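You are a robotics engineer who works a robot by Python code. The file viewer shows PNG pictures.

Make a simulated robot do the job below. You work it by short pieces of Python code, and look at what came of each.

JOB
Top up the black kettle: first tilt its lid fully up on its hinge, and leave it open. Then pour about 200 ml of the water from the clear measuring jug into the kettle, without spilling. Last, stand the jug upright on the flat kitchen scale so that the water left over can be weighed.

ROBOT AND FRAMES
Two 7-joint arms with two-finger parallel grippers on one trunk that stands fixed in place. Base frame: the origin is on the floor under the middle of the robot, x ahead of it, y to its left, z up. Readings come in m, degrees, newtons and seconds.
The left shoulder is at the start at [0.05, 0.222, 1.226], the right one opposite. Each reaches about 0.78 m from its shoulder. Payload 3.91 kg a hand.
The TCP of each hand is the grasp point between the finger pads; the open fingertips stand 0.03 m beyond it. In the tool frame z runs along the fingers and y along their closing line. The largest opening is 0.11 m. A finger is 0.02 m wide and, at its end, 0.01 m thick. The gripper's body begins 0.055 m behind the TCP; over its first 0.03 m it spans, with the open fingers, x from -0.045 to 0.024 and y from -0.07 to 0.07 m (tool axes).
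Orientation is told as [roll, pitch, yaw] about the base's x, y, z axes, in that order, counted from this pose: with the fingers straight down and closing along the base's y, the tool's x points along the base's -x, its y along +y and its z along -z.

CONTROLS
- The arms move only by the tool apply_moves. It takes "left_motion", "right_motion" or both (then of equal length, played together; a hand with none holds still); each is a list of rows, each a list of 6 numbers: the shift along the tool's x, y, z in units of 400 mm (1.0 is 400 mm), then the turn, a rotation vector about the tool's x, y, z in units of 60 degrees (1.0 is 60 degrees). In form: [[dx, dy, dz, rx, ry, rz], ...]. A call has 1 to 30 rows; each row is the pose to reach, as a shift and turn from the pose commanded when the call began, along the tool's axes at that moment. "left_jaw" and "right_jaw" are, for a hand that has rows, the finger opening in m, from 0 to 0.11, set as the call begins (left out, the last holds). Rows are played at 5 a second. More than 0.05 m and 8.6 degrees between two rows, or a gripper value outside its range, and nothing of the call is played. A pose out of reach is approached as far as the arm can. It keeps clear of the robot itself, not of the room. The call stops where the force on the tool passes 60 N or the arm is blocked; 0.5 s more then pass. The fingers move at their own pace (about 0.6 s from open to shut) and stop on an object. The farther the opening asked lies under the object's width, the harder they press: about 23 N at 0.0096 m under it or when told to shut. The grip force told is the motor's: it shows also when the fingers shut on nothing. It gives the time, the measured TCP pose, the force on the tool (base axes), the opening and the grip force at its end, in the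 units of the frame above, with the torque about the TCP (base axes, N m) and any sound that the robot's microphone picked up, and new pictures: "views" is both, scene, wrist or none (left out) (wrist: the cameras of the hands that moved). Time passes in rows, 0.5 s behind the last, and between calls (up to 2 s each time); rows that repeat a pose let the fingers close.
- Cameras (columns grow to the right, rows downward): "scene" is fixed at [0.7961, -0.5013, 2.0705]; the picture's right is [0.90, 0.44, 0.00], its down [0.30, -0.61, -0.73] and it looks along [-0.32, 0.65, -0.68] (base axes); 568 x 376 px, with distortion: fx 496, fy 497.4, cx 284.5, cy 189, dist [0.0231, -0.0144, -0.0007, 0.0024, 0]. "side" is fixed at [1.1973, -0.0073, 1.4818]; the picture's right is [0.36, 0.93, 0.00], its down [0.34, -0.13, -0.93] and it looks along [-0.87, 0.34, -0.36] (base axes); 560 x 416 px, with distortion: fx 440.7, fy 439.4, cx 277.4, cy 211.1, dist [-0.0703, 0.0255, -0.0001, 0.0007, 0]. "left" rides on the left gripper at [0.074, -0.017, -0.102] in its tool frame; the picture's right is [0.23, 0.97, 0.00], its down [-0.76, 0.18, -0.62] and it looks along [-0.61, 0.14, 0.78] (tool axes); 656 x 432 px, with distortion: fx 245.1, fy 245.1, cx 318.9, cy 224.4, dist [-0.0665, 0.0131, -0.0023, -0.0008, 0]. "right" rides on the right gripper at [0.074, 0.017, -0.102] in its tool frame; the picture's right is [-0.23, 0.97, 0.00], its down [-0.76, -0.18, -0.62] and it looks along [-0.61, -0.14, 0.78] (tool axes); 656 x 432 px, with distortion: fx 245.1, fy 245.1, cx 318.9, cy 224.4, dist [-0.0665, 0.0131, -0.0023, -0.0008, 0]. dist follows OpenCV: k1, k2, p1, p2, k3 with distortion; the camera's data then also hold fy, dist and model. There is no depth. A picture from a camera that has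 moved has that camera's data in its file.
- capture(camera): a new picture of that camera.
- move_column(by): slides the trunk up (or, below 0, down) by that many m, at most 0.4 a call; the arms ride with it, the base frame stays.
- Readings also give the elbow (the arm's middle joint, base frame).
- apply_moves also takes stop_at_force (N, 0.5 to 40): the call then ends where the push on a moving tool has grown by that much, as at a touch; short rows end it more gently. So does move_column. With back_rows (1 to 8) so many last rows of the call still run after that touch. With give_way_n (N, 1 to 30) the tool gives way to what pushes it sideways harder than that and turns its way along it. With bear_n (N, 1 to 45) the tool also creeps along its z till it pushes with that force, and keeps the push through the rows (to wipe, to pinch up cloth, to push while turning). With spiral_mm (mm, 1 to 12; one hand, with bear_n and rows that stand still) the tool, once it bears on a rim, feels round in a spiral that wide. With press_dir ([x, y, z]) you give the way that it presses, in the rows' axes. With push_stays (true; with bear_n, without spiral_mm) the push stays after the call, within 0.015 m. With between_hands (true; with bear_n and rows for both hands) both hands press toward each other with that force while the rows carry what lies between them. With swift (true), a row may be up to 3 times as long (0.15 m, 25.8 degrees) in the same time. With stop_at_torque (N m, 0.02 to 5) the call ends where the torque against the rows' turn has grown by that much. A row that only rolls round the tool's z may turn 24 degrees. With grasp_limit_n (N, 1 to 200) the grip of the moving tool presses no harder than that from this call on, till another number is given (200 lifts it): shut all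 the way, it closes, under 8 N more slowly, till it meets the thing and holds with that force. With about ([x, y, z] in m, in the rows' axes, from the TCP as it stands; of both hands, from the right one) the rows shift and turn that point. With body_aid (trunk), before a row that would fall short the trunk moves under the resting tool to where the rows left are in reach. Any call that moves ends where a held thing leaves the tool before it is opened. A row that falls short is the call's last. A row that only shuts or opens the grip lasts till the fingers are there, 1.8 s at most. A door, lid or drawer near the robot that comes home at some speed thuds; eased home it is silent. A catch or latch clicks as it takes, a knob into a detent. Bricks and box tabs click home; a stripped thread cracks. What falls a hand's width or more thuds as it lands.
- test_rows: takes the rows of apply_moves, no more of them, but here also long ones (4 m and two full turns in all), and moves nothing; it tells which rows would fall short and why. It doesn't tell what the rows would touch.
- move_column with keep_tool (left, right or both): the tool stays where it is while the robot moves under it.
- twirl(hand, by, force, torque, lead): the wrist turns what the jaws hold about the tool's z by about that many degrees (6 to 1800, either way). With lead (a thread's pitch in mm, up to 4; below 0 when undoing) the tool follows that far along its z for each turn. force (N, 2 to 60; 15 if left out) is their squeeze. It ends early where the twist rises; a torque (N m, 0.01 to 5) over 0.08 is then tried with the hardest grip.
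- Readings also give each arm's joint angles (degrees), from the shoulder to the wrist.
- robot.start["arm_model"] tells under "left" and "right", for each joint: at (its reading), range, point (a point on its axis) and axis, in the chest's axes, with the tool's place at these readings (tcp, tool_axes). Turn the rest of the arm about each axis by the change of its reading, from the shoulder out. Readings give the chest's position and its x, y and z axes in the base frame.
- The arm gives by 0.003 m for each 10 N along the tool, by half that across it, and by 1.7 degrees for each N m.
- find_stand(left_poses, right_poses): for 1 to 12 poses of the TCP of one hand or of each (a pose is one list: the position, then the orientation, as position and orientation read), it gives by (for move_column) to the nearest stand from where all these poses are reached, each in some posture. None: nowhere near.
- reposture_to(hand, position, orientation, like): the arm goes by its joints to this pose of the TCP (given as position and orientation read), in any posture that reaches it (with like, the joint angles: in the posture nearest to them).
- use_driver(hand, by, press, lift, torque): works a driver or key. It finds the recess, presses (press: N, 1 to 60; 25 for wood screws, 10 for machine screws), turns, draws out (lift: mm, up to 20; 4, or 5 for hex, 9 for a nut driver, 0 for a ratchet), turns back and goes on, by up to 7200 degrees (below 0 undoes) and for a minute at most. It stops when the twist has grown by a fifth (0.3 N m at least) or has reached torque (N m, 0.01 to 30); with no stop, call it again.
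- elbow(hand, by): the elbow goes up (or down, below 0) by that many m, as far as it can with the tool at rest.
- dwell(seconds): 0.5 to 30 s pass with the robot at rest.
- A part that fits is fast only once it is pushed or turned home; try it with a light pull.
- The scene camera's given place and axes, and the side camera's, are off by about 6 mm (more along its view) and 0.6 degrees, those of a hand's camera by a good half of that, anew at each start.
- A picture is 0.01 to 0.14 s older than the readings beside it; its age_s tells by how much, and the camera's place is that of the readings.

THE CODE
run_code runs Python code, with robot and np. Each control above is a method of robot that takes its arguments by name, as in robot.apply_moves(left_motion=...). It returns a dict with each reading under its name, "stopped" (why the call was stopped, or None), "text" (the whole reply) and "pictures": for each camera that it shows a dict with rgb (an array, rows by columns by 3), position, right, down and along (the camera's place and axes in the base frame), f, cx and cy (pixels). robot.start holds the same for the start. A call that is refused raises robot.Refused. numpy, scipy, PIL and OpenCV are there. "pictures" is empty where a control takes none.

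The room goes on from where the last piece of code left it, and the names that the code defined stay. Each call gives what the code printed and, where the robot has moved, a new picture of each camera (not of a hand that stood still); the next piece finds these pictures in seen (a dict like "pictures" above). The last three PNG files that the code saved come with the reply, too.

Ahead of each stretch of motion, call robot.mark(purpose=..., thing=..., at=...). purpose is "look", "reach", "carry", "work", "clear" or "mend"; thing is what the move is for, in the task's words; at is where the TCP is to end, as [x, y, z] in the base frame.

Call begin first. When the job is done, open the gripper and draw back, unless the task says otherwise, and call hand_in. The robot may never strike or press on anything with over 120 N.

Request:
begin()

```text
The code runs in /workdir/runs/start0.
time: 0.0
left_position: [0.1552, 0.2315, 1.3821]
left_orientation: [0.1, -0.1, -0.1]
left_ft_force: [-0.1, -0.1, -0.1]
left_wrist_torque: [0.01, 0.02, 0.01]
left_opening: 0.1098
left_finger_force: 0.0
left_joint angles: [17.8, 133.1, 45.6, 111.4, -17.2, 115.2, -127.2]
left_elbow: [-0.0015, 0.4295, 1.4371]
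right_position: [0.2781, 0.0054, 1.3952]
right_orientation: [0.1, 0.0, 0.0]
right_ft_force: [0.2, 0.2, 0.2]
right_wrist_torque: [0.01, 0.01, 0.0]
right_opening: 0.1102
right_finger_force: 0.0
right_joint angles: [137.9, 8.6, -76.2, 77.0, -43.6, 115.2, -94.5]
right_elbow: [0.2445, -0.2446, 1.4487]
trunk travel left (down, up): [-0.468, 0.014]
chest position: [-0.0005, 0.0006, 1.2268]
chest axes: [[1.0, 0.0002, 0.0], [-0.0002, 1.0, 0.0], [0.0, 0.0, 1.0]]
at 0 s; pictures: scene, right, left, side
```

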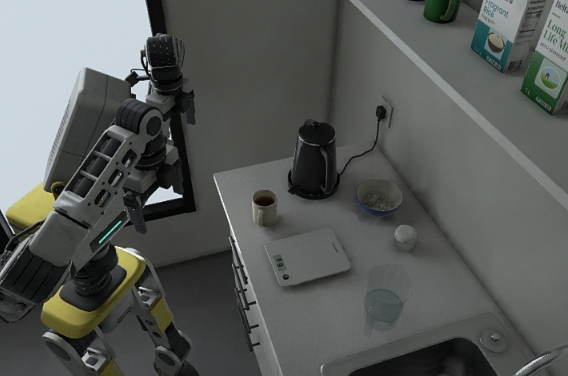

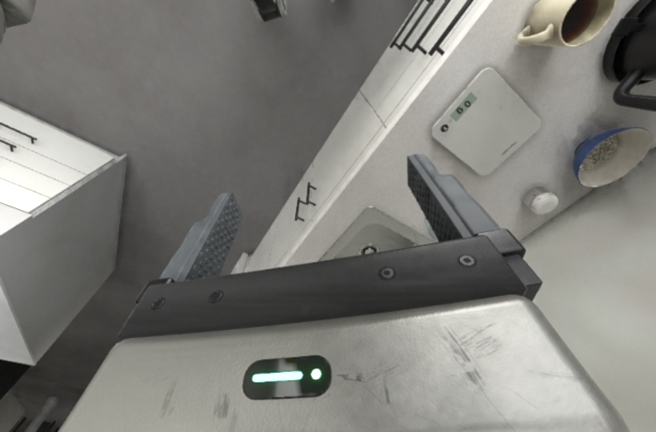

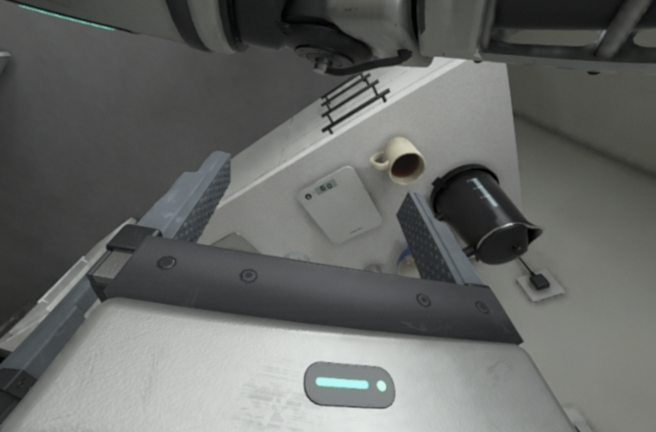

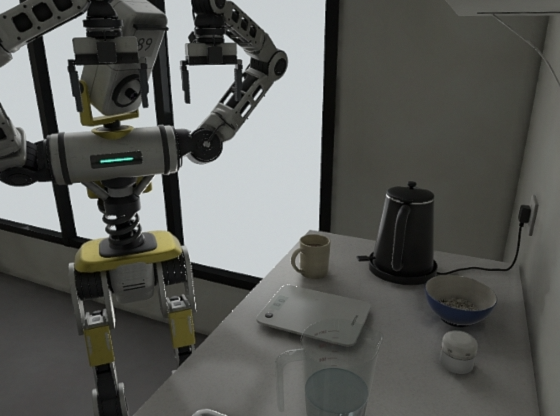

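```python
from PIL import Image
import cv2, json
S=robot.start
print(S.keys())
for k,p in S['pictures'].items():
    print(k,{a:b for a,b in p.items() if a!='rgb'})
print(S['arm_model'])
def crop(p,box,sc,name,gain=1.0,gamma=1.0):
    a=p['rgb'] if isinstance(p,dict) else p
    a=np.clip(((a.astype(float)/255)**gamma)*gain*255,0,255).astype(np.uint8)
    im=Image.fromarray(a).crop(box); im=im.resize((int(im.width*sc),int(im.height*sc)),Image.BICUBIC); im.save(name)
crop(S['pictures']['scene'],(230,100,450,350),4,'a.png',1.0,0.7)
crop(S['pictures']['side'],(240,160,520,416),4,'b.png',1.0,0.7)
crop(S['pictures']['left'],(280,110,580,310),4,'c.png',1.0,0.7)
```

```text
dict_keys(['stopped', 'text', 'time', 'left_position', 'left_orientation', 'left_ft_force', 'left_wrist_torque', 'left_opening', 'left_finger_force', 'left_joint angles', 'left_elbow', 'right_position', 'right_orientation', 'right_ft_force', 'right_wrist_torque', 'right_opening', 'right_finger_force', 'right_joint angles', 'right_elbow', 'trunk travel left (down, up)', 'chest position', 'chest axes', 'pictures', 'arm_model'])
scene {'position': array([ 0.7961, -0.5013,  2.0705]), 'right': array([0.8972, 0.4417, 0.    ]), 'down': array([ 0.3021, -0.6136, -0.7295]), 'along': array([-0.3222,  0.6545, -0.684 ]), 'f': 496.0, 'cx': 284.5, 'cy': 189.0, 'fy': 497.4, 'dist': array([ 0.0231, -0.0144, -0.0007,  0.0024,  0.    ]), 'model': 'radial', 'age_s': 0.043}
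right {'position': array([0.2055, 0.0224, 1.4996]), 'right': array([0.2284, 0.9735, 0.0026]), 'down': array([ 0.7616, -0.1804,  0.6225]), 'along': array([ 0.6065, -0.1402, -0.7826]), 'f': 245.1, 'cx': 318.9, 'cy': 224.4, 'fy': 245.1, 'dist': array([-0.0665,  0.0131, -0.0023, -0.0008,  0.    ]), 'model': 'radial', 'age_s': 0.045}
left {'position': array([0.0823, 0.2144, 1.4854]), 'right': array([-2.281e-01,  9.736e-01, -1.000e-04]), 'down': array([0.7604, 0.1781, 0.6245]), 'along': array([ 0.6081,  0.1423, -0.781 ]), 'f': 245.1, 'cx': 318.9, 'cy': 224.4, 'fy': 245.1, 'dist': array([-0.0665,  0.0131, -0.0023, -0.0008,  0.    ]), 'model': 'radial', 'age_s': 0.03}
side {'position': array([ 1.1973, -0.0073,  1.4818]), 'right': array([0.3595, 0.9331, 0.    ]), 'down': array([ 0.335 , -0.1291, -0.9333]), 'along': array([-0.8709,  0.3356, -0.359 ]), 'f': 440.7, 'cx': 277.4, 'cy': 211.1, 'fy': 439.4, 'dist': array([-0.0703,  0.0255, -0.0001,  0.0007,  0.    ]), 'model': 'radial', 'age_s': 0.046}
{'left': {'at': [17.83, 133.09, 45.63, 111.37, -17.17, 115.16, -127.18], 'range': [[-66.0, 170.0], [-23.0, 147.0], [-147.0, 147.0], [2.0, 144.0], [-164.0, 164.0], [-115.0, 115.0], [-172.0, 172.0]], 'point': [[0.05, 0.1578, 0.0], [0.05, 0.2222, 0.0], [0.0313, 0.2874, 0.0581], [-0.0021, 0.4298, 0.2078], [0.0481, 0.3734, 0.2642], [0.1553, 0.2322, 0.3475], [0.1553, 0.2322, 0.2925]], 'axis': [[0.0, -1.0, 0.0], [0.952, 0.0, 0.3061], [0.2091, -0.7303, -0.6503], [0.8369, 0.4777, -0.2673], [-0.5473, 0.7209, -0.4251], [0.7965, 0.6047, -0.0001], [0.0001, 0.0, 1.0]], 'slides': [False, False, False, False, False, False, False], 'tcp': [0.1553, 0.2322, 0.1575], 'tool_axes': [[-1.0, -0.0004, 0.0001], [-0.0004, 1.0, 0.0], [-0.0001, 0.0, -1.0]]}, 'right': {'at': [137.94, 8.6, -76.21, 76.95, -43.62, 115.16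, -94.52], 'range': [[-66.0, 170.0], [-23.0, 147.0], [-147.0, 147.0], [2.0, 144.0], [-164.0, 164.0], [-115.0, 115.0], [-172.0, 172.0]], 'point': [[0.05, -0.1578, 0.0], [0.05, -0.2222, 0.0], [0.1091, -0.2356, 0.0655], [0.2455, -0.2475, 0.2238], [0.2654, -0.1717, 0.2762], [0.2795, 0.0049, 0.3597], [0.2795, 0.005, 0.3047]], 'axis': [[0.0, -1.0, 0.0], [0.7424, 0.0, -0.6699], [0.6624, -0.1496, 0.7341], [-0.7449, -0.2357, 0.6242], [0.072, 0.9017, 0.4263], [-0.9968, 0.0795, 0.0002], [-0.0001, 0.0013, -1.0]], 'slides': [False, False, False, False, False, False, False], 'tcp': [0.2795, 0.0051, 0.1697], 'tool_axes': [[-1.0, 0.0007, 0.0001], [0.0007, 1.0, 0.0013], [-0.0001, 0.0013, -1.0]]}}
at 0 s; pictures: a.png, b.png, c.png
```

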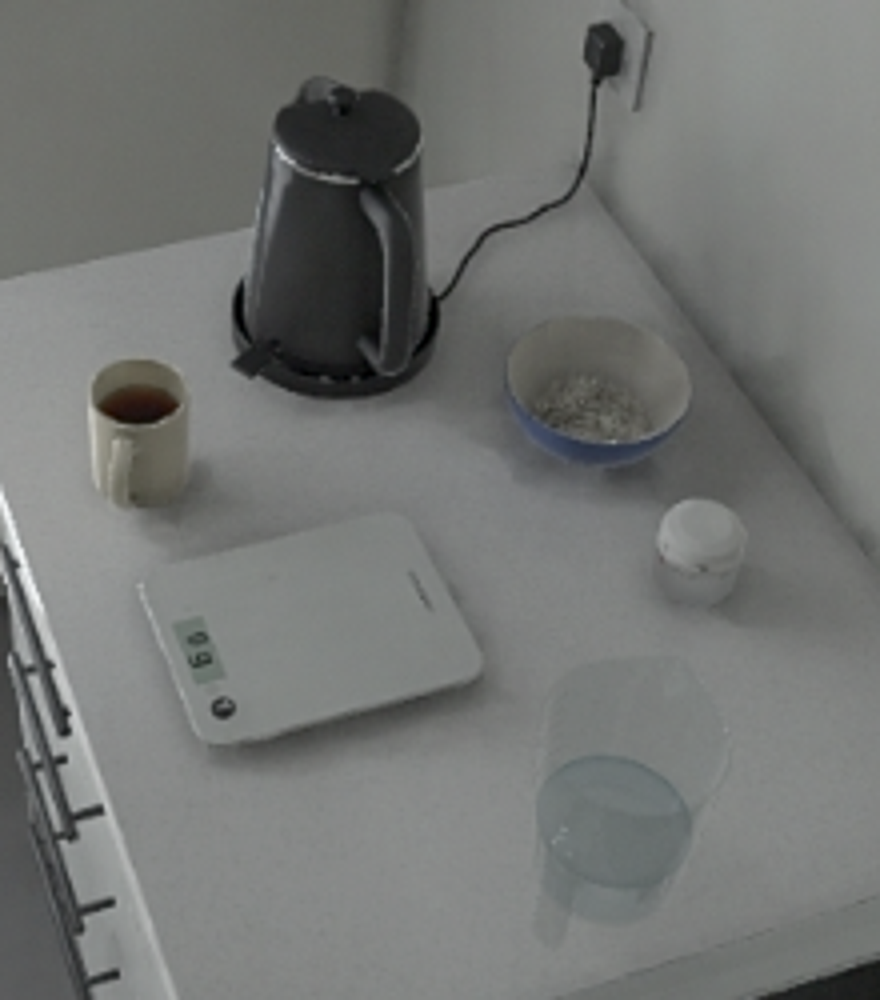

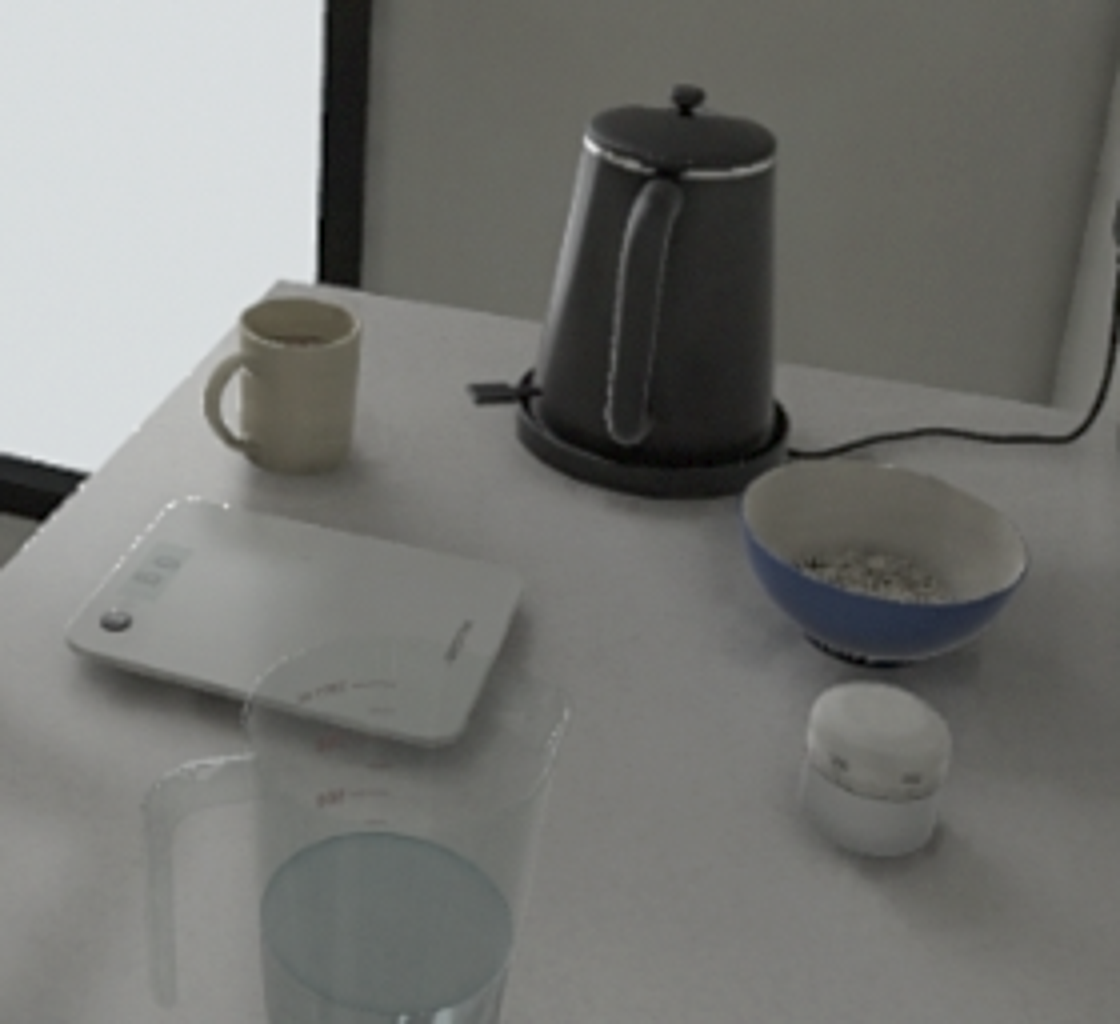

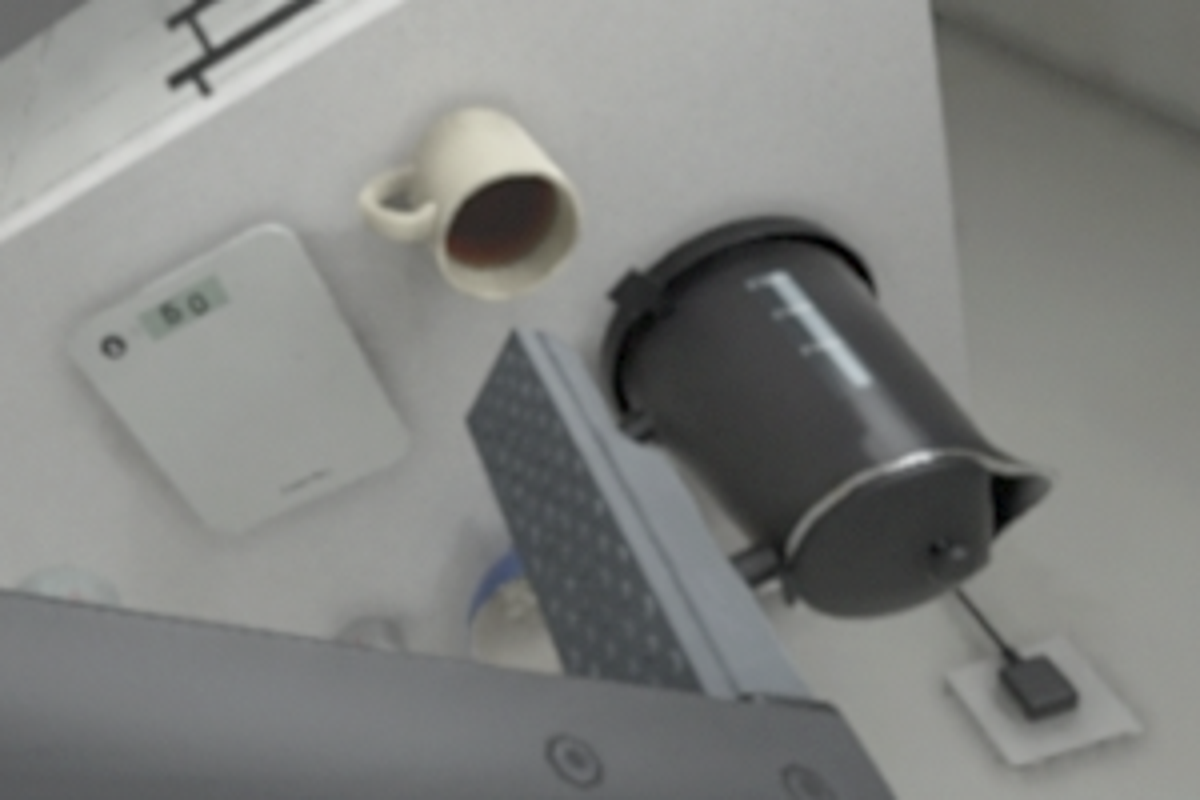

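```python
from scipy.spatial.transform import Rotation as Rot
from scipy.optimize import least_squares
np.set_printoptions(precision=4,suppress=True,linewidth=160)
def K(p): return np.array([[p['f'],0,p['cx']],[0,p.get('fy',p['f']),p['cy']],[0,0,1.]])
def Rc(p):
    M=np.array([p['right'],p['down'],p['along']],float)
    u,s,vt=np.linalg.svd(M); return u@vt
def ray(p,uv):
    q=cv2.undistortPointsIter(np.array([[uv]],float),K(p),np.array(p['dist'],float),None,None,(cv2.TERM_CRITERIA_COUNT|cv2.TERM_CRITERIA_EPS,100,1e-9))[0,0]
    d=Rc(p).T@np.array([q[0],q[1],1.]); return np.array(p['position'],float),d/np.linalg.norm(d)
def proj(p,X):
    X=np.atleast_2d(np.array(X,float)); c=(X-np.array(p['position']))@Rc(p).T
    uv,_=cv2.projectPoints(c,np.zeros(3),np.zeros(3),K(p),np.array(p['dist'],float)); return uv[:,0,:]
def tri(obs):
    A=np.zeros((3,3));b=np.zeros(3)
    for p,uv in obs:
        o,d=ray(p,uv);M=np.eye(3)-np.outer(d,d);A+=M;b+=M@o
    X=np.linalg.solve(A,b)
    return X,[np.round(proj(p,X)[0]-np.array(uv),1) for p,uv in obs]
def onz(p,uv,z):
    o,d=ray(p,uv); return o+d*(z-o[2])/d[2]
P0=S['pictures'];sc,sd,lf,rt=P0['scene'],P0['side'],P0['left'],P0['right']
A=lambda x,y:(230+x/4-.5,100+y/4-.5)
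B=lambda x,y:(240+x/4-.5,160+y/4-.5)
C=lambda x,y:(280+x/4-.5,110+y/4-.5)
print('knob',tri([(sc,A(343,98)),(sd,B(688,97)),(lf,C(955,562))]))
print('scale button',tri([(sc,A(223,708)),(sd,B(116,620)),(lf,C(113,347)),(rt,(444.5,128))]))
print('hinge',tri([(sc,A(372,185)),(sd,B(667,174)),(lf,C(786,588))]))
print('switch',tri([(sc,A(252,362)),(sd,B(492,392)),(lf,C(630,290))]))
print('plug',tri([(sc,A(603,50)),(lf,C(1038,688))]))
print('scale logo',tri([(sc,A(420,590)),(sd,B(459,641)),(lf,C(306,481))]))
print('water centre',tri([(sc,A(615,822)),(sd,B(387,922))]))
print('counter corner',tri([(sc,(213.5,173.5)),(sd,B(277,281))]))
crop(rt,(400,0,656,230),4,'a.png',1,0.8)
crop(sc,(345,250,425,345),10,'b.png',1.6,1.0)
crop(sd,(265,305,395,416),8,'c.png',1.6,1.0)
```

```text
knob (array([0.3202, 0.6941, 1.1451]), [array([1.2, 0.8]), array([-1.5,  0. ]), array([2.4, 0.3])])
scale button (array([0.4294, 0.2656, 0.9313]), [array([2.7, 1.3]), array([-0.9, -2.3]), array([0.1, 0.7]), array([-0.6, -3.1])])
hinge (array([0.3733, 0.6399, 1.119 ]), [array([ 2.4, -0.2]), array([-2.2, -0.5]), array([ 0.9, -1.4])])
switch (array([0.3   , 0.5758, 0.9482]), [array([1.3, 1.4]), array([-1.8, -0.6]), array([2.5, 0.1])])
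plug (array([0.4579, 0.9365, 1.0824]), [array([-0.1,  0.8]), array([1.1, 0.6])])
scale logo (array([0.5097, 0.4311, 0.926 ]), [array([1.8, 1.1]), array([-1.8, -1.6]), array([ 1.1, -0.6])])
water centre (array([0.6983, 0.2911, 0.9401]), [array([-0.1,  0.3]), array([ 0.4, -0.4])])
counter corner (array([-0.016 ,  0.5737,  0.9017]), [array([-0.3,  0.7]), array([ 0.6, -0.6])])
at 0 s; pictures: a.png, b.png, c.png
```

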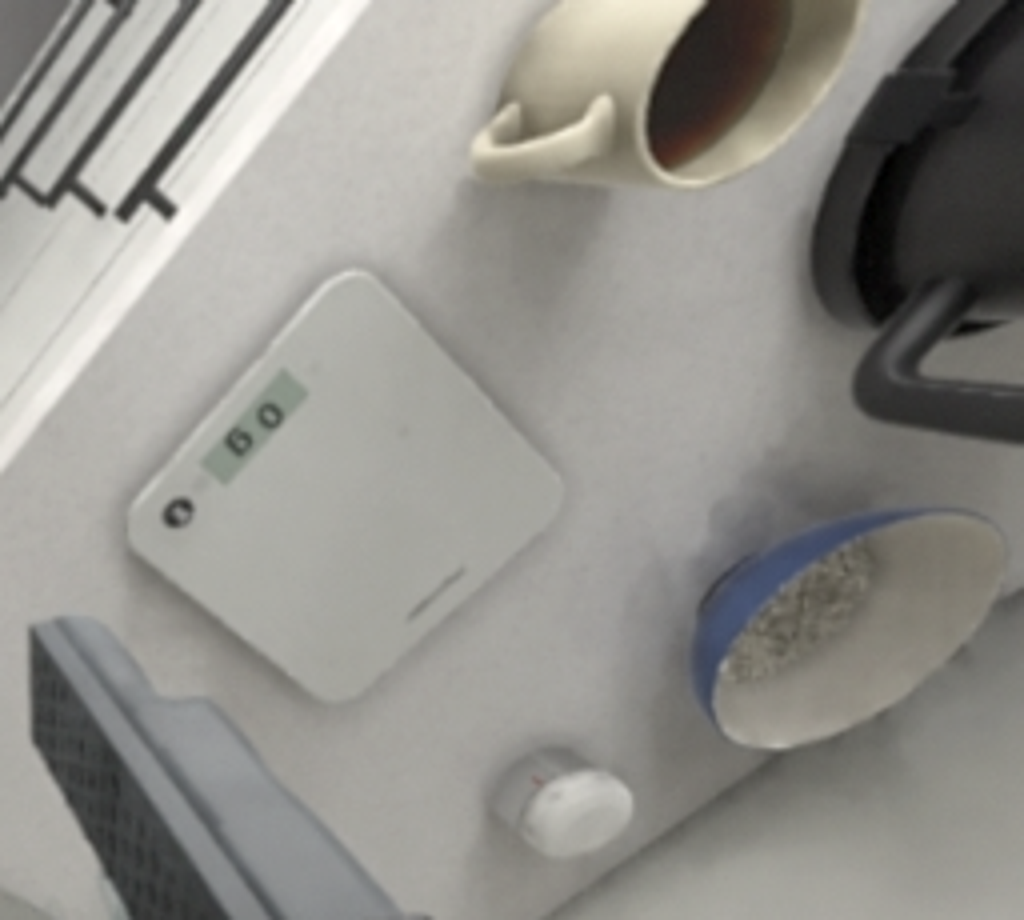

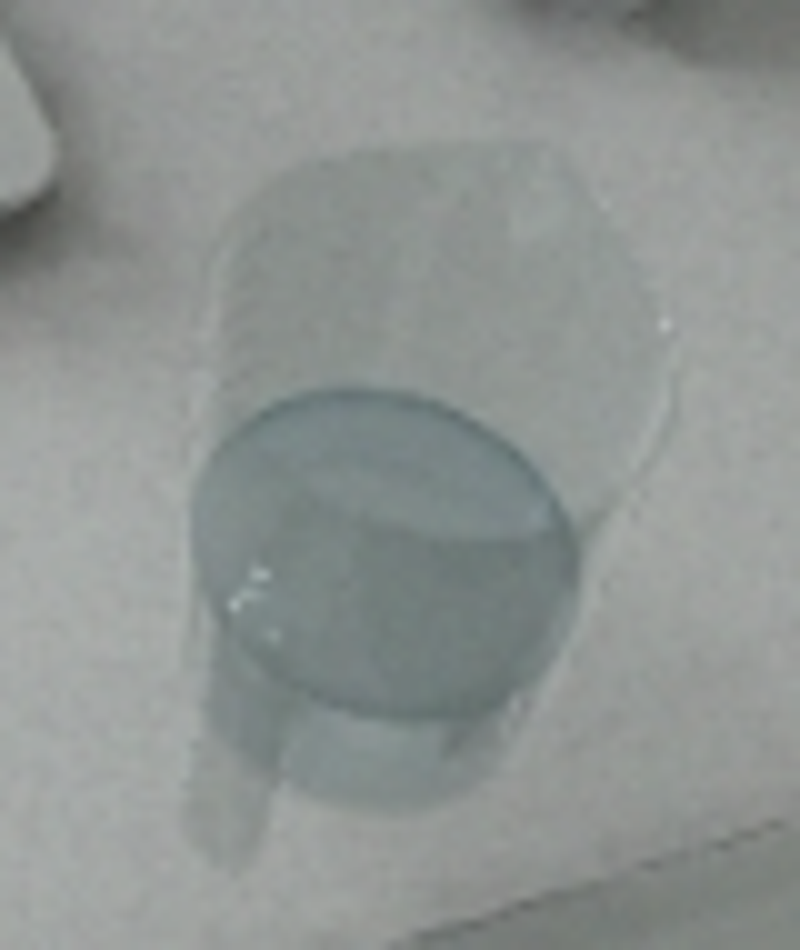

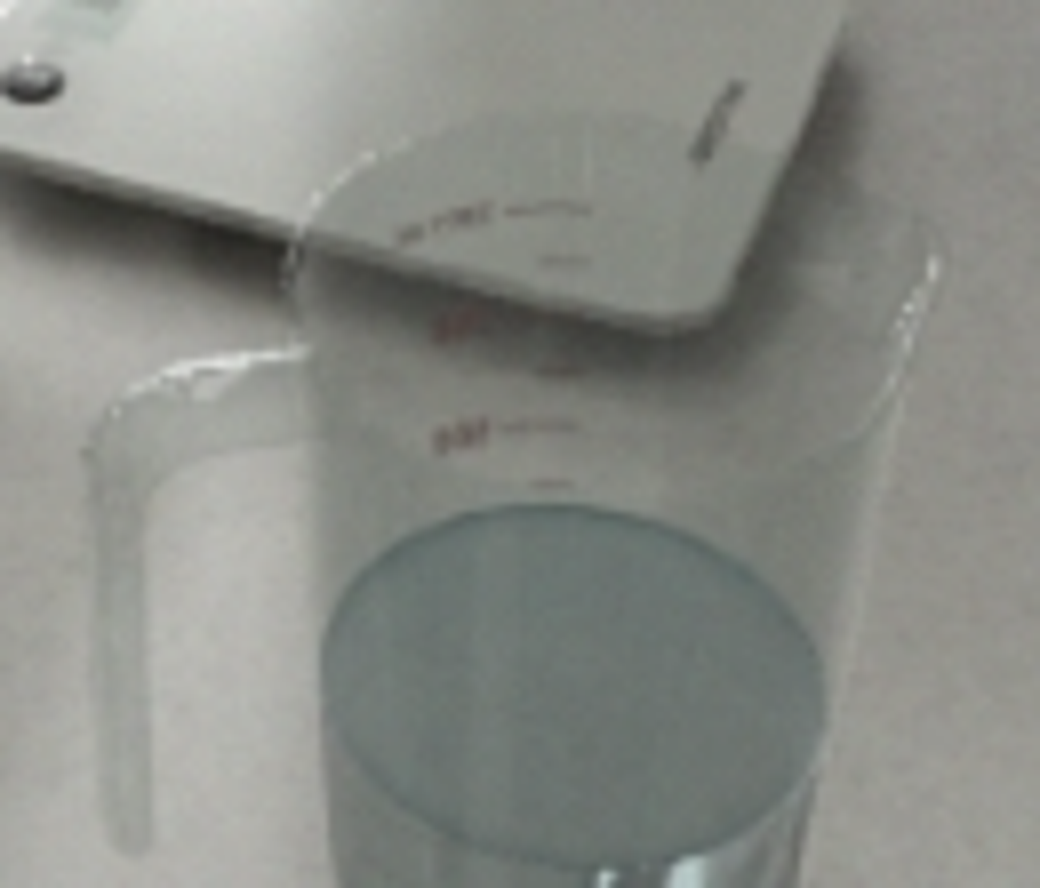

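```python
def avg(cam,n=8):
    acc=None
    for i in range(n):
        r=robot.capture(camera=cam); p=r['pictures'][cam]
        acc=p['rgb'].astype(float) if acc is None else acc+p['rgb']
    q=dict(p); q['rgb']=acc/n; return q
import time
t=time.time()
sc=avg('scene',12); sd=avg('side',12); lf=avg('left',6); rt=avg('right',6)
print(time.time()-t)
def crop2(p,box,s,name,lo=0,hi=255,pts=None,grid=False):
    a=p['rgb'][box[1]:box[3],box[0]:box[2]].astype(np.float32)
    a=cv2.resize(a,None,fx=s,fy=s,interpolation=cv2.INTER_CUBIC)
    a=np.clip((a-lo)/(hi-lo)*255,0,255).astype(np.uint8).copy()
    if pts is not None:
        cols=[(255,0,0),(0,255,0),(0,128,255),(255,255,0),(255,0,255),(0,255,255)]
        for i,P in enumerate(pts):
            for u,v in proj(p,P):
                cv2.circle(a,(int(round((u+.5-box[0])*s)),int(round((v+.5-box[1])*s))),2 if len(np.atleast_2d(P))>3 else 4,cols[i%6],-1)
    Image.fromarray(a).save(name)
crop2(sc,(345,250,425,345),10,'a.png',60,130)
crop2(sd,(265,305,395,416),8,'b.png',50,130)
crop2(sc,(280,110,350,205),10,'c.png',0,110)
```

```text
17.259958744049072
at 0 s; pictures: a.png, b.png, c.png
```

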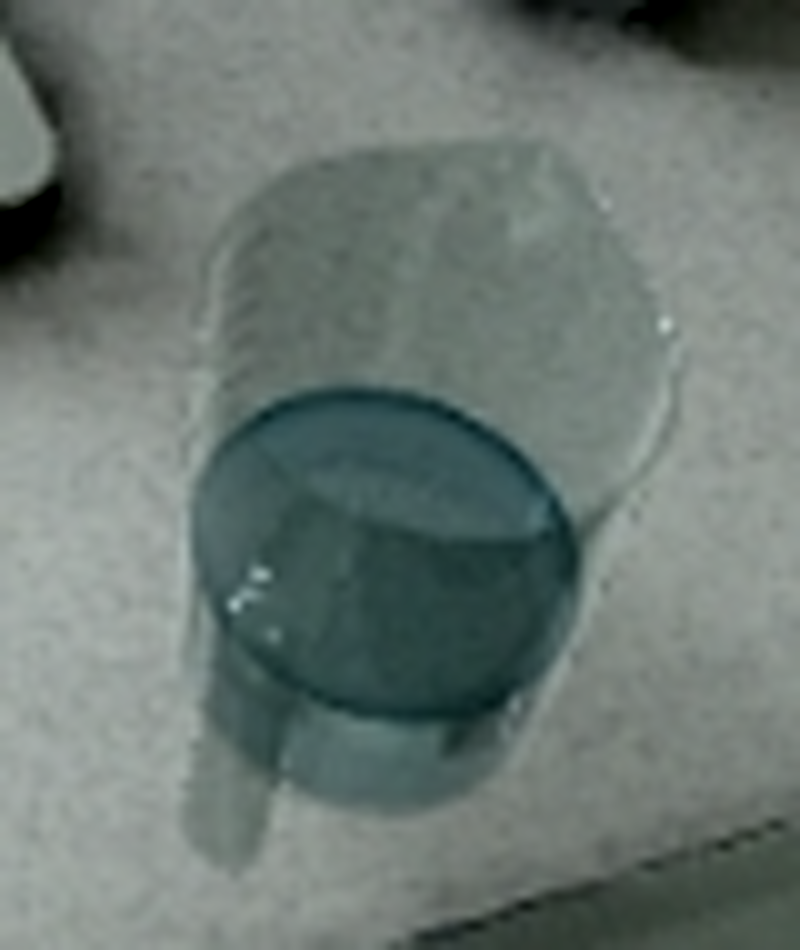

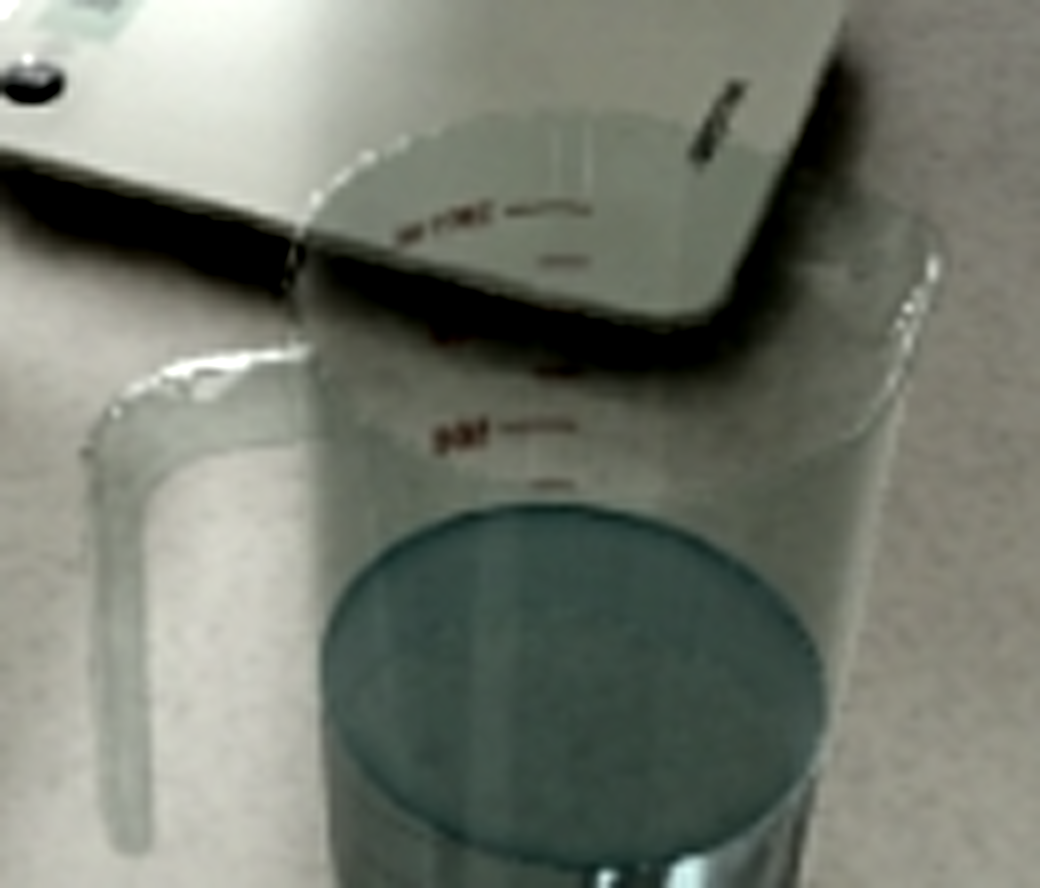

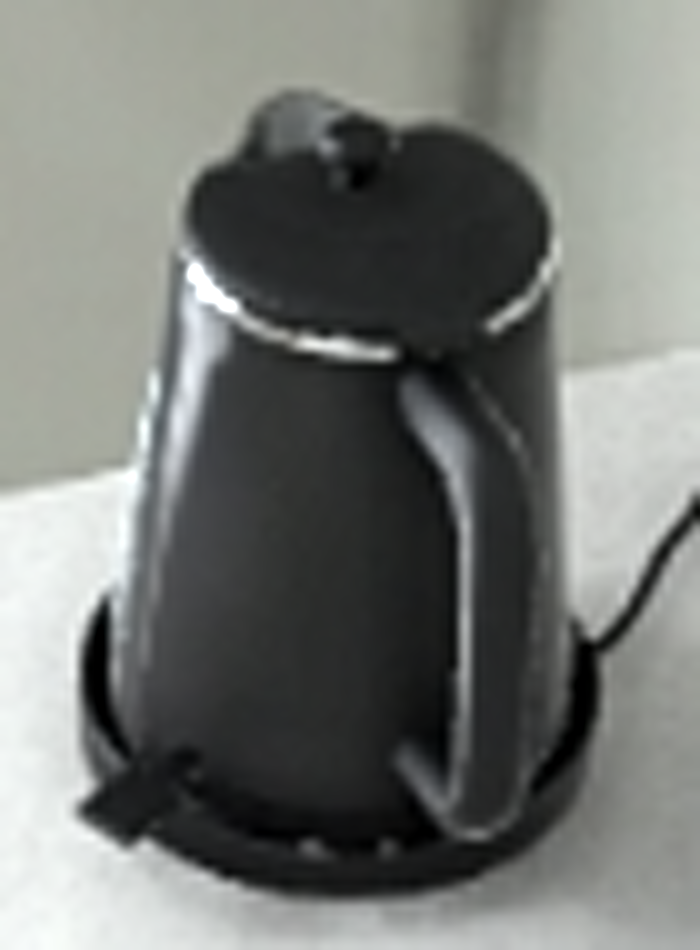

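```python
def R_from_rpy(rpy):
    return Rot.from_euler('xyz',rpy,degrees=True).as_matrix()@np.diag([-1.,1,-1])
def rpy_from_R(R):
    return Rot.from_matrix(R@np.diag([-1.,1,-1])).as_euler('xyz',degrees=True)
def tips(r,h):
    p=np.array(r[h+'_position']);R=R_from_rpy(r[h+'_orientation']);o=r[h+'_opening']
    return np.array([p+R@np.array([0,s*(o/2+0.005),0.03]) for s in(-1,1)])
crop2(sd,(55,20,255,130),6,'a.png',0,220,pts=[tips(S,'left'),tips(S,'right')])
crop2(sc,(110,60,220,230),6,'b.png',0,160,pts=[tips(S,'left'),tips(S,'right')])
crop2(sd,(350,170,450,290),9,'c.png',0,110)
```

```text
at 0 s; pictures: a.png, b.png, c.png
```

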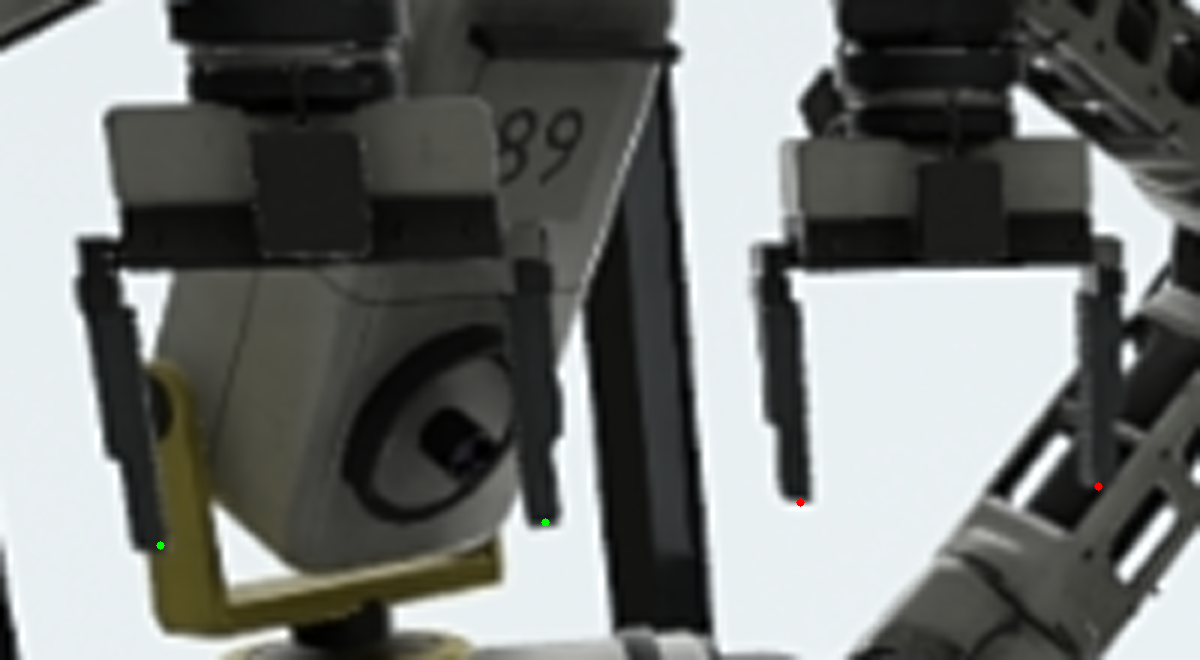

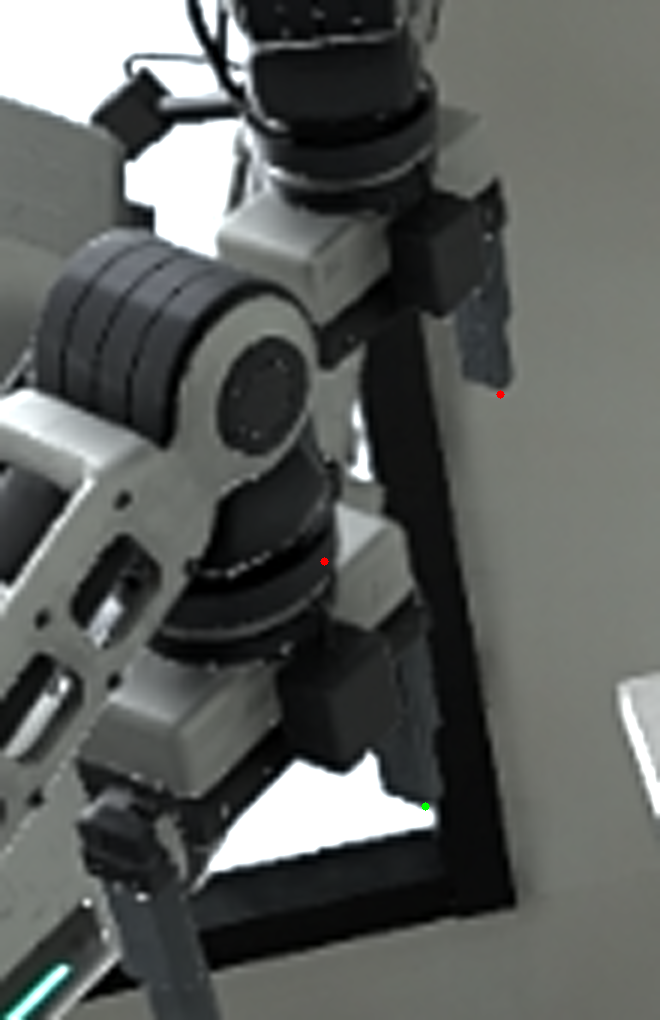

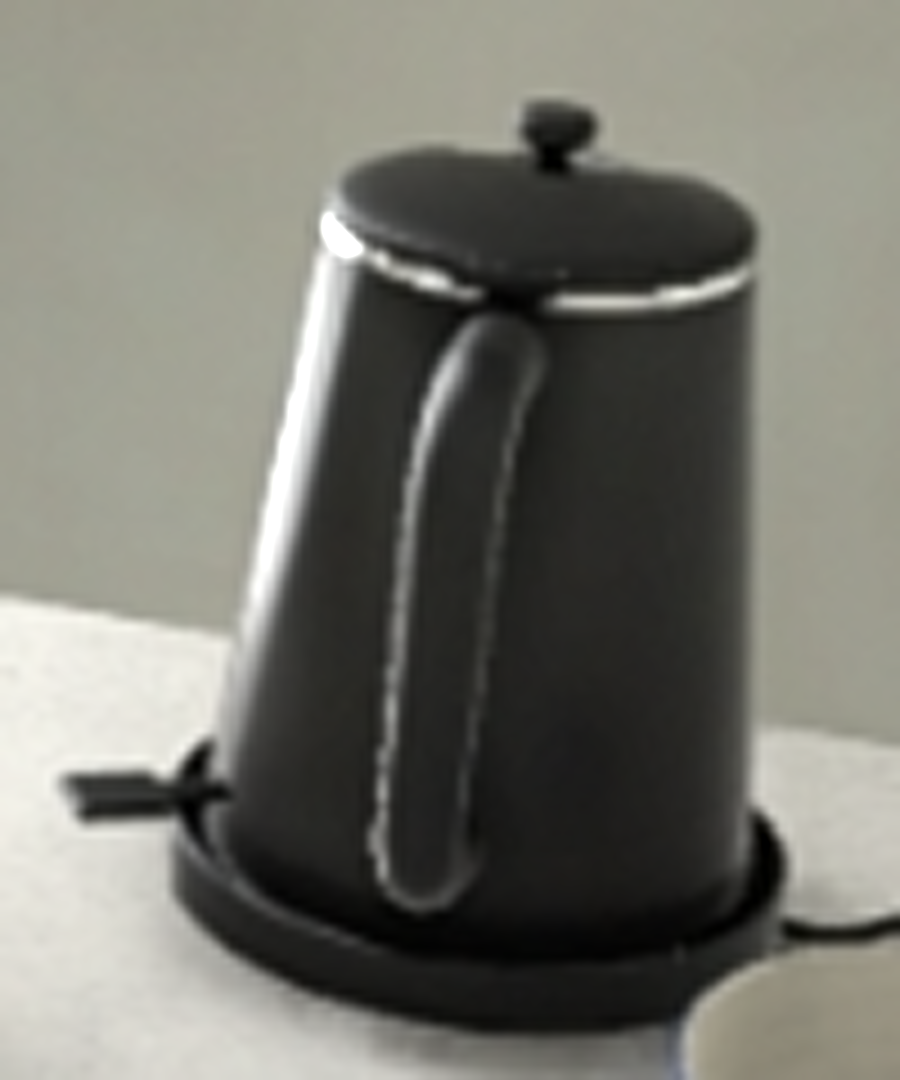

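```python
crop2(lf,(420,150,560,280),8,'a.png',0,170)
crop2(rt,(570,0,656,130),8,'b.png',0,170)
crop2(sc,(0,0,568,376),2,'c.png',0,160)
```

```text
at 0 s; pictures: a.png, b.png, c.png
```

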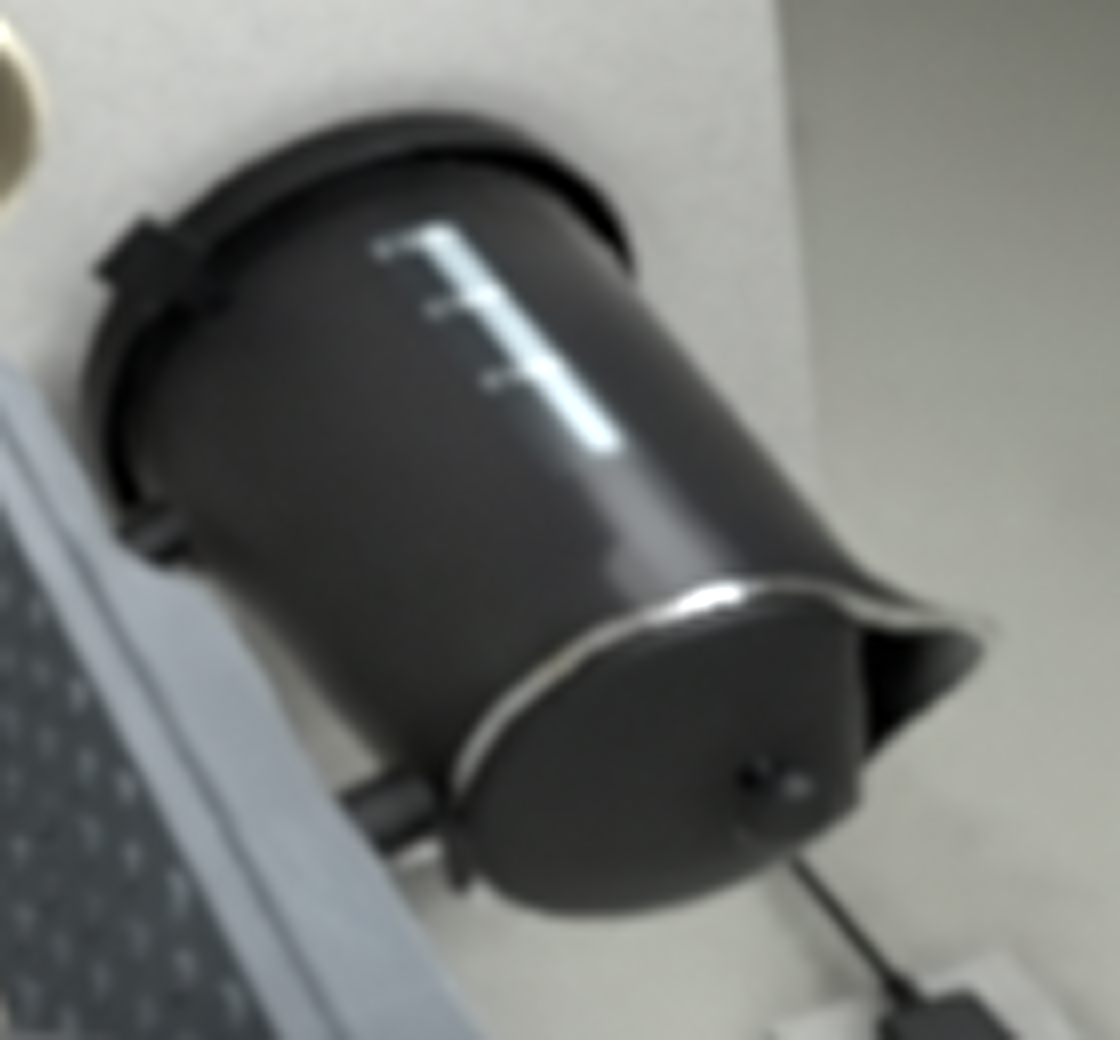

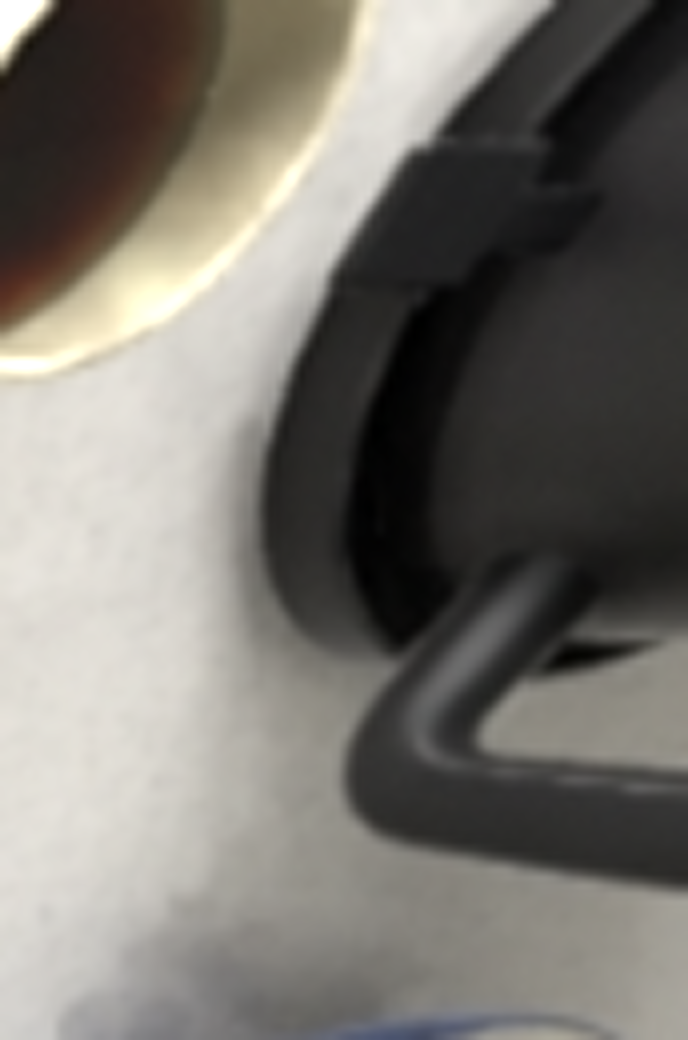

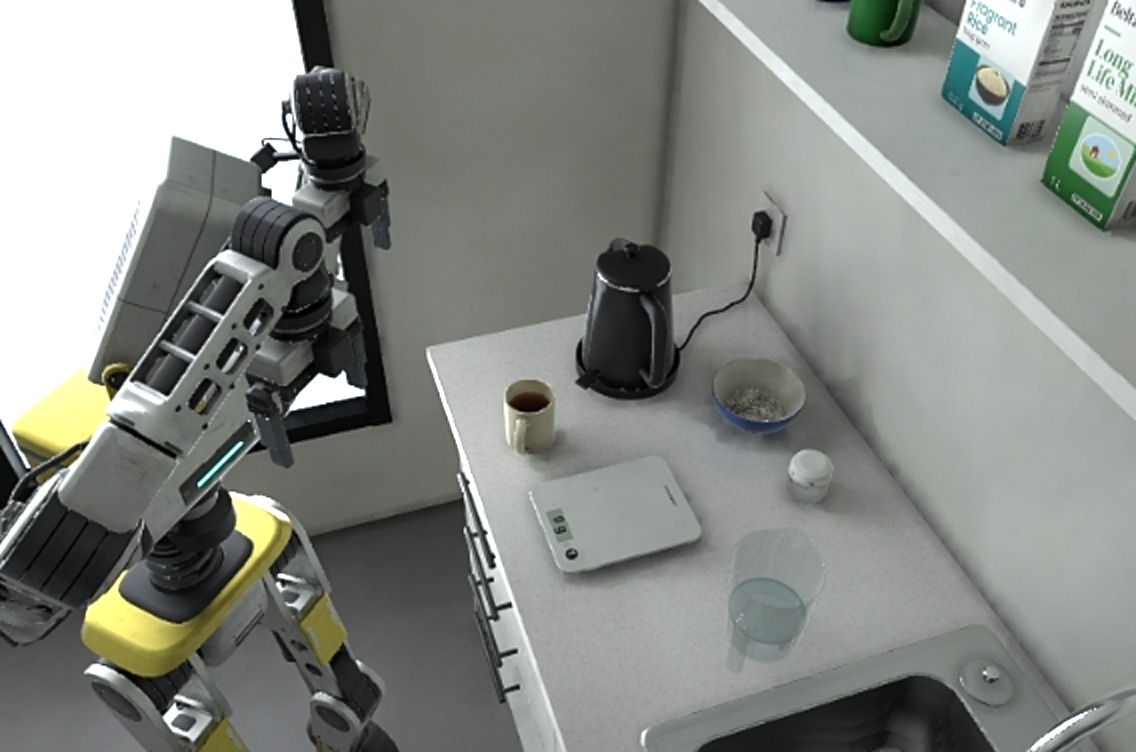

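```python
def px(b0,b1,s): return lambda x,y:(b0+x/s-.5,b1+y/s-.5)
sK=px(280,110,10); dK=px(350,170,9); lK=px(420,150,8); rK=px(570,0,8); rS=px(400,0,4); s2=px(0,0,2); dF=px(55,20,6); sF=px(110,60,6)
cams={'sc':sc,'sd':sd,'lf':lf,'rt':rt}
mount={'sc':'scene','sd':'side','lf':'left','rt':'right'}
obs={
'knob':[('sc',sK(358,143)),('sd',dK(558,124)),('lf',lK(790,800))],
'sw1':[('sc',sK(80,808)),('sd',dK(62,778)),('lf',lK(150,217)),('rt',rK(415,150))],
'sw2':[('sc',sK(132,845)),('sd',dK(82,815)),('lf',lK(95,270)),('rt',rK(333,283))],
'btn':[('sc',A(223,708)),('sd',B(116,620)),('lf',C(113,347)),('rt',rS(178,512))],
'logo':[('sc',A(420,590)),('sd',B(459,641)),('lf',C(306,481)),('rt',rS(437,594))],
'zero':[('sc',A(196,638)),('sd',B(170,560)),('lf',C(197,303)),('rt',rS(271,415))],
'corner':[('sc',s2(427,349)),('sd',B(277,281))],
'plug':[('sc',A(603,50)),('lf',C(1038,688)),('sd',(524.5,214))],
'hinge':[('sc',sK(443,340)),('sd',dK(513,292)),('lf',lK(452,843))],
}
tl,tr=tips(S,'left'),tips(S,'right')
known=[('sd',dF(150,548),tr[0]),('sd',dF(543,523),tr[1]),('sd',dF(796,499),tl[0]),('sd',dF(1098,486),tl[1]),('sc',sF(488,383),tl[1]),('sc',sF(413,797),tr[1]),('sc',s2(285,462),tr[0])]
def adj(p,d):
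    q=dict(p);R=Rc(p); R2=Rot.from_rotvec(d[3:]).as_matrix()@R
    q['position']=np.array(p['position'])+R.T@d[:3]; q['right'],q['down'],q['along']=R2; return q
MN=['scene','side','left','right']
def BA(obs,known,cams,sig=0.5):
    names=list(obs); X0=np.array([tri([(cams[c],uv) for c,uv in obs[n]])[0] for n in names])
    def res(x):
        D={m:x[6*i:6*i+6] for i,m in enumerate(MN)}; X=x[24:].reshape(-1,3)
        cc={c:adj(p,D[mount[c]]) for c,p in cams.items()}; r=[]
        for m in MN:
            k=1 if m in('scene','side') else 0.55
            r+=list(D[m][:3]/(np.array([.004,.004,.007])*k))+list(D[m][3:]/(np.radians(.4)*k))
        for n,Xi in zip(names,X):
            for c,uv in obs[n]: r+=list((proj(cc[c],Xi)[0]-uv)/sig)
        for c,uv,Xi in known: r+=list((proj(cc[c],Xi)[0]-uv)/0.8)
        return np.array(r)
    s=least_squares(res,np.r_[np.zeros(24),X0.ravel()],loss='soft_l1',f_scale=2)
    D={m:s.x[6*i:6*i+6] for i,m in enumerate(MN)}; X=dict(zip(names,s.x[24:].reshape(-1,3)))
    for m in MN: print(m,D[m][:3]*1000,np.degrees(D[m][3:]))
    for n in names: print(n,X[n],[np.round(proj(adj(cams[c],D[mount[c]]),X[n])[0]-uv,1).tolist() for c,uv in obs[n]])
    print([np.round(proj(adj(cams[c],D[mount[c]]),Xi)[0]-uv,1).tolist() for c,uv,Xi in known])
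    return D,X
D,X=BA(obs,known,cams)
SC,SD,LF,RT=[adj(cams[c],D[mount[c]]) for c in('sc','sd','lf','rt')]
```

```text
scene [-0.0445 -0.3465 -4.7301] [ 0.194  -0.2862  0.3342]
side [-1.0288 -1.5635  5.4859] [ 0.0446 -0.0162 -0.1539]
left [ 0.4713  1.5764 -2.075 ] [ 0.0909 -0.0325 -0.1521]
right [-0.8718 -1.8331 -1.6145] [-0.242   0.0525  0.2323]
knob [0.3232 0.6933 1.1459] [[-0.2, -0.0], [-0.1, 0.3], [0.1, 0.3]]
sw1 [0.2894 0.5673 0.9481] [[-0.2, 0.2], [0.2, 0.1], [-0.5, -0.1], [0.2, 0.0]]
sw2 [0.3113 0.5613 0.9478] [[-0.2, -0.3], [0.3, -0.1], [-0.1, 0.3], [-0.2, -0.2]]
btn [0.4304 0.266  0.9286] [[0.1, -0.0], [0.0, -0.1], [-0.1, -0.4], [0.1, 0.2]]
logo [0.5145 0.4304 0.9278] [[0.2, -0.1], [0.1, -0.2], [0.0, -0.1], [-0.4, -0.1]]
zero [0.386  0.3137 0.929 ] [[0.4, -0.1], [-0.6, 0.1], [0.3, 0.0], [0.1, -0.0]]
corner [0.0001 0.5627 0.9083] [[-0.0, 0.1], [0.0, -0.0]]
plug [0.465  0.9461 1.0786] [[0.2, 0.0], [-0.0, -0.2], [-0.0, -0.2]]
hinge [0.3763 0.6418 1.1207] [[-0.1, 0.3], [-0.1, 0.1], [0.2, 0.2]]
[[0.4, -0.2], [-0.4, -0.1], [0.2, 0.4], [-0.2, -0.2], [0.2, -0.1], [-0.1, -0.6], [-0.5, 0.4]]
at 0 s; pictures: none, as the robot has not moved
```

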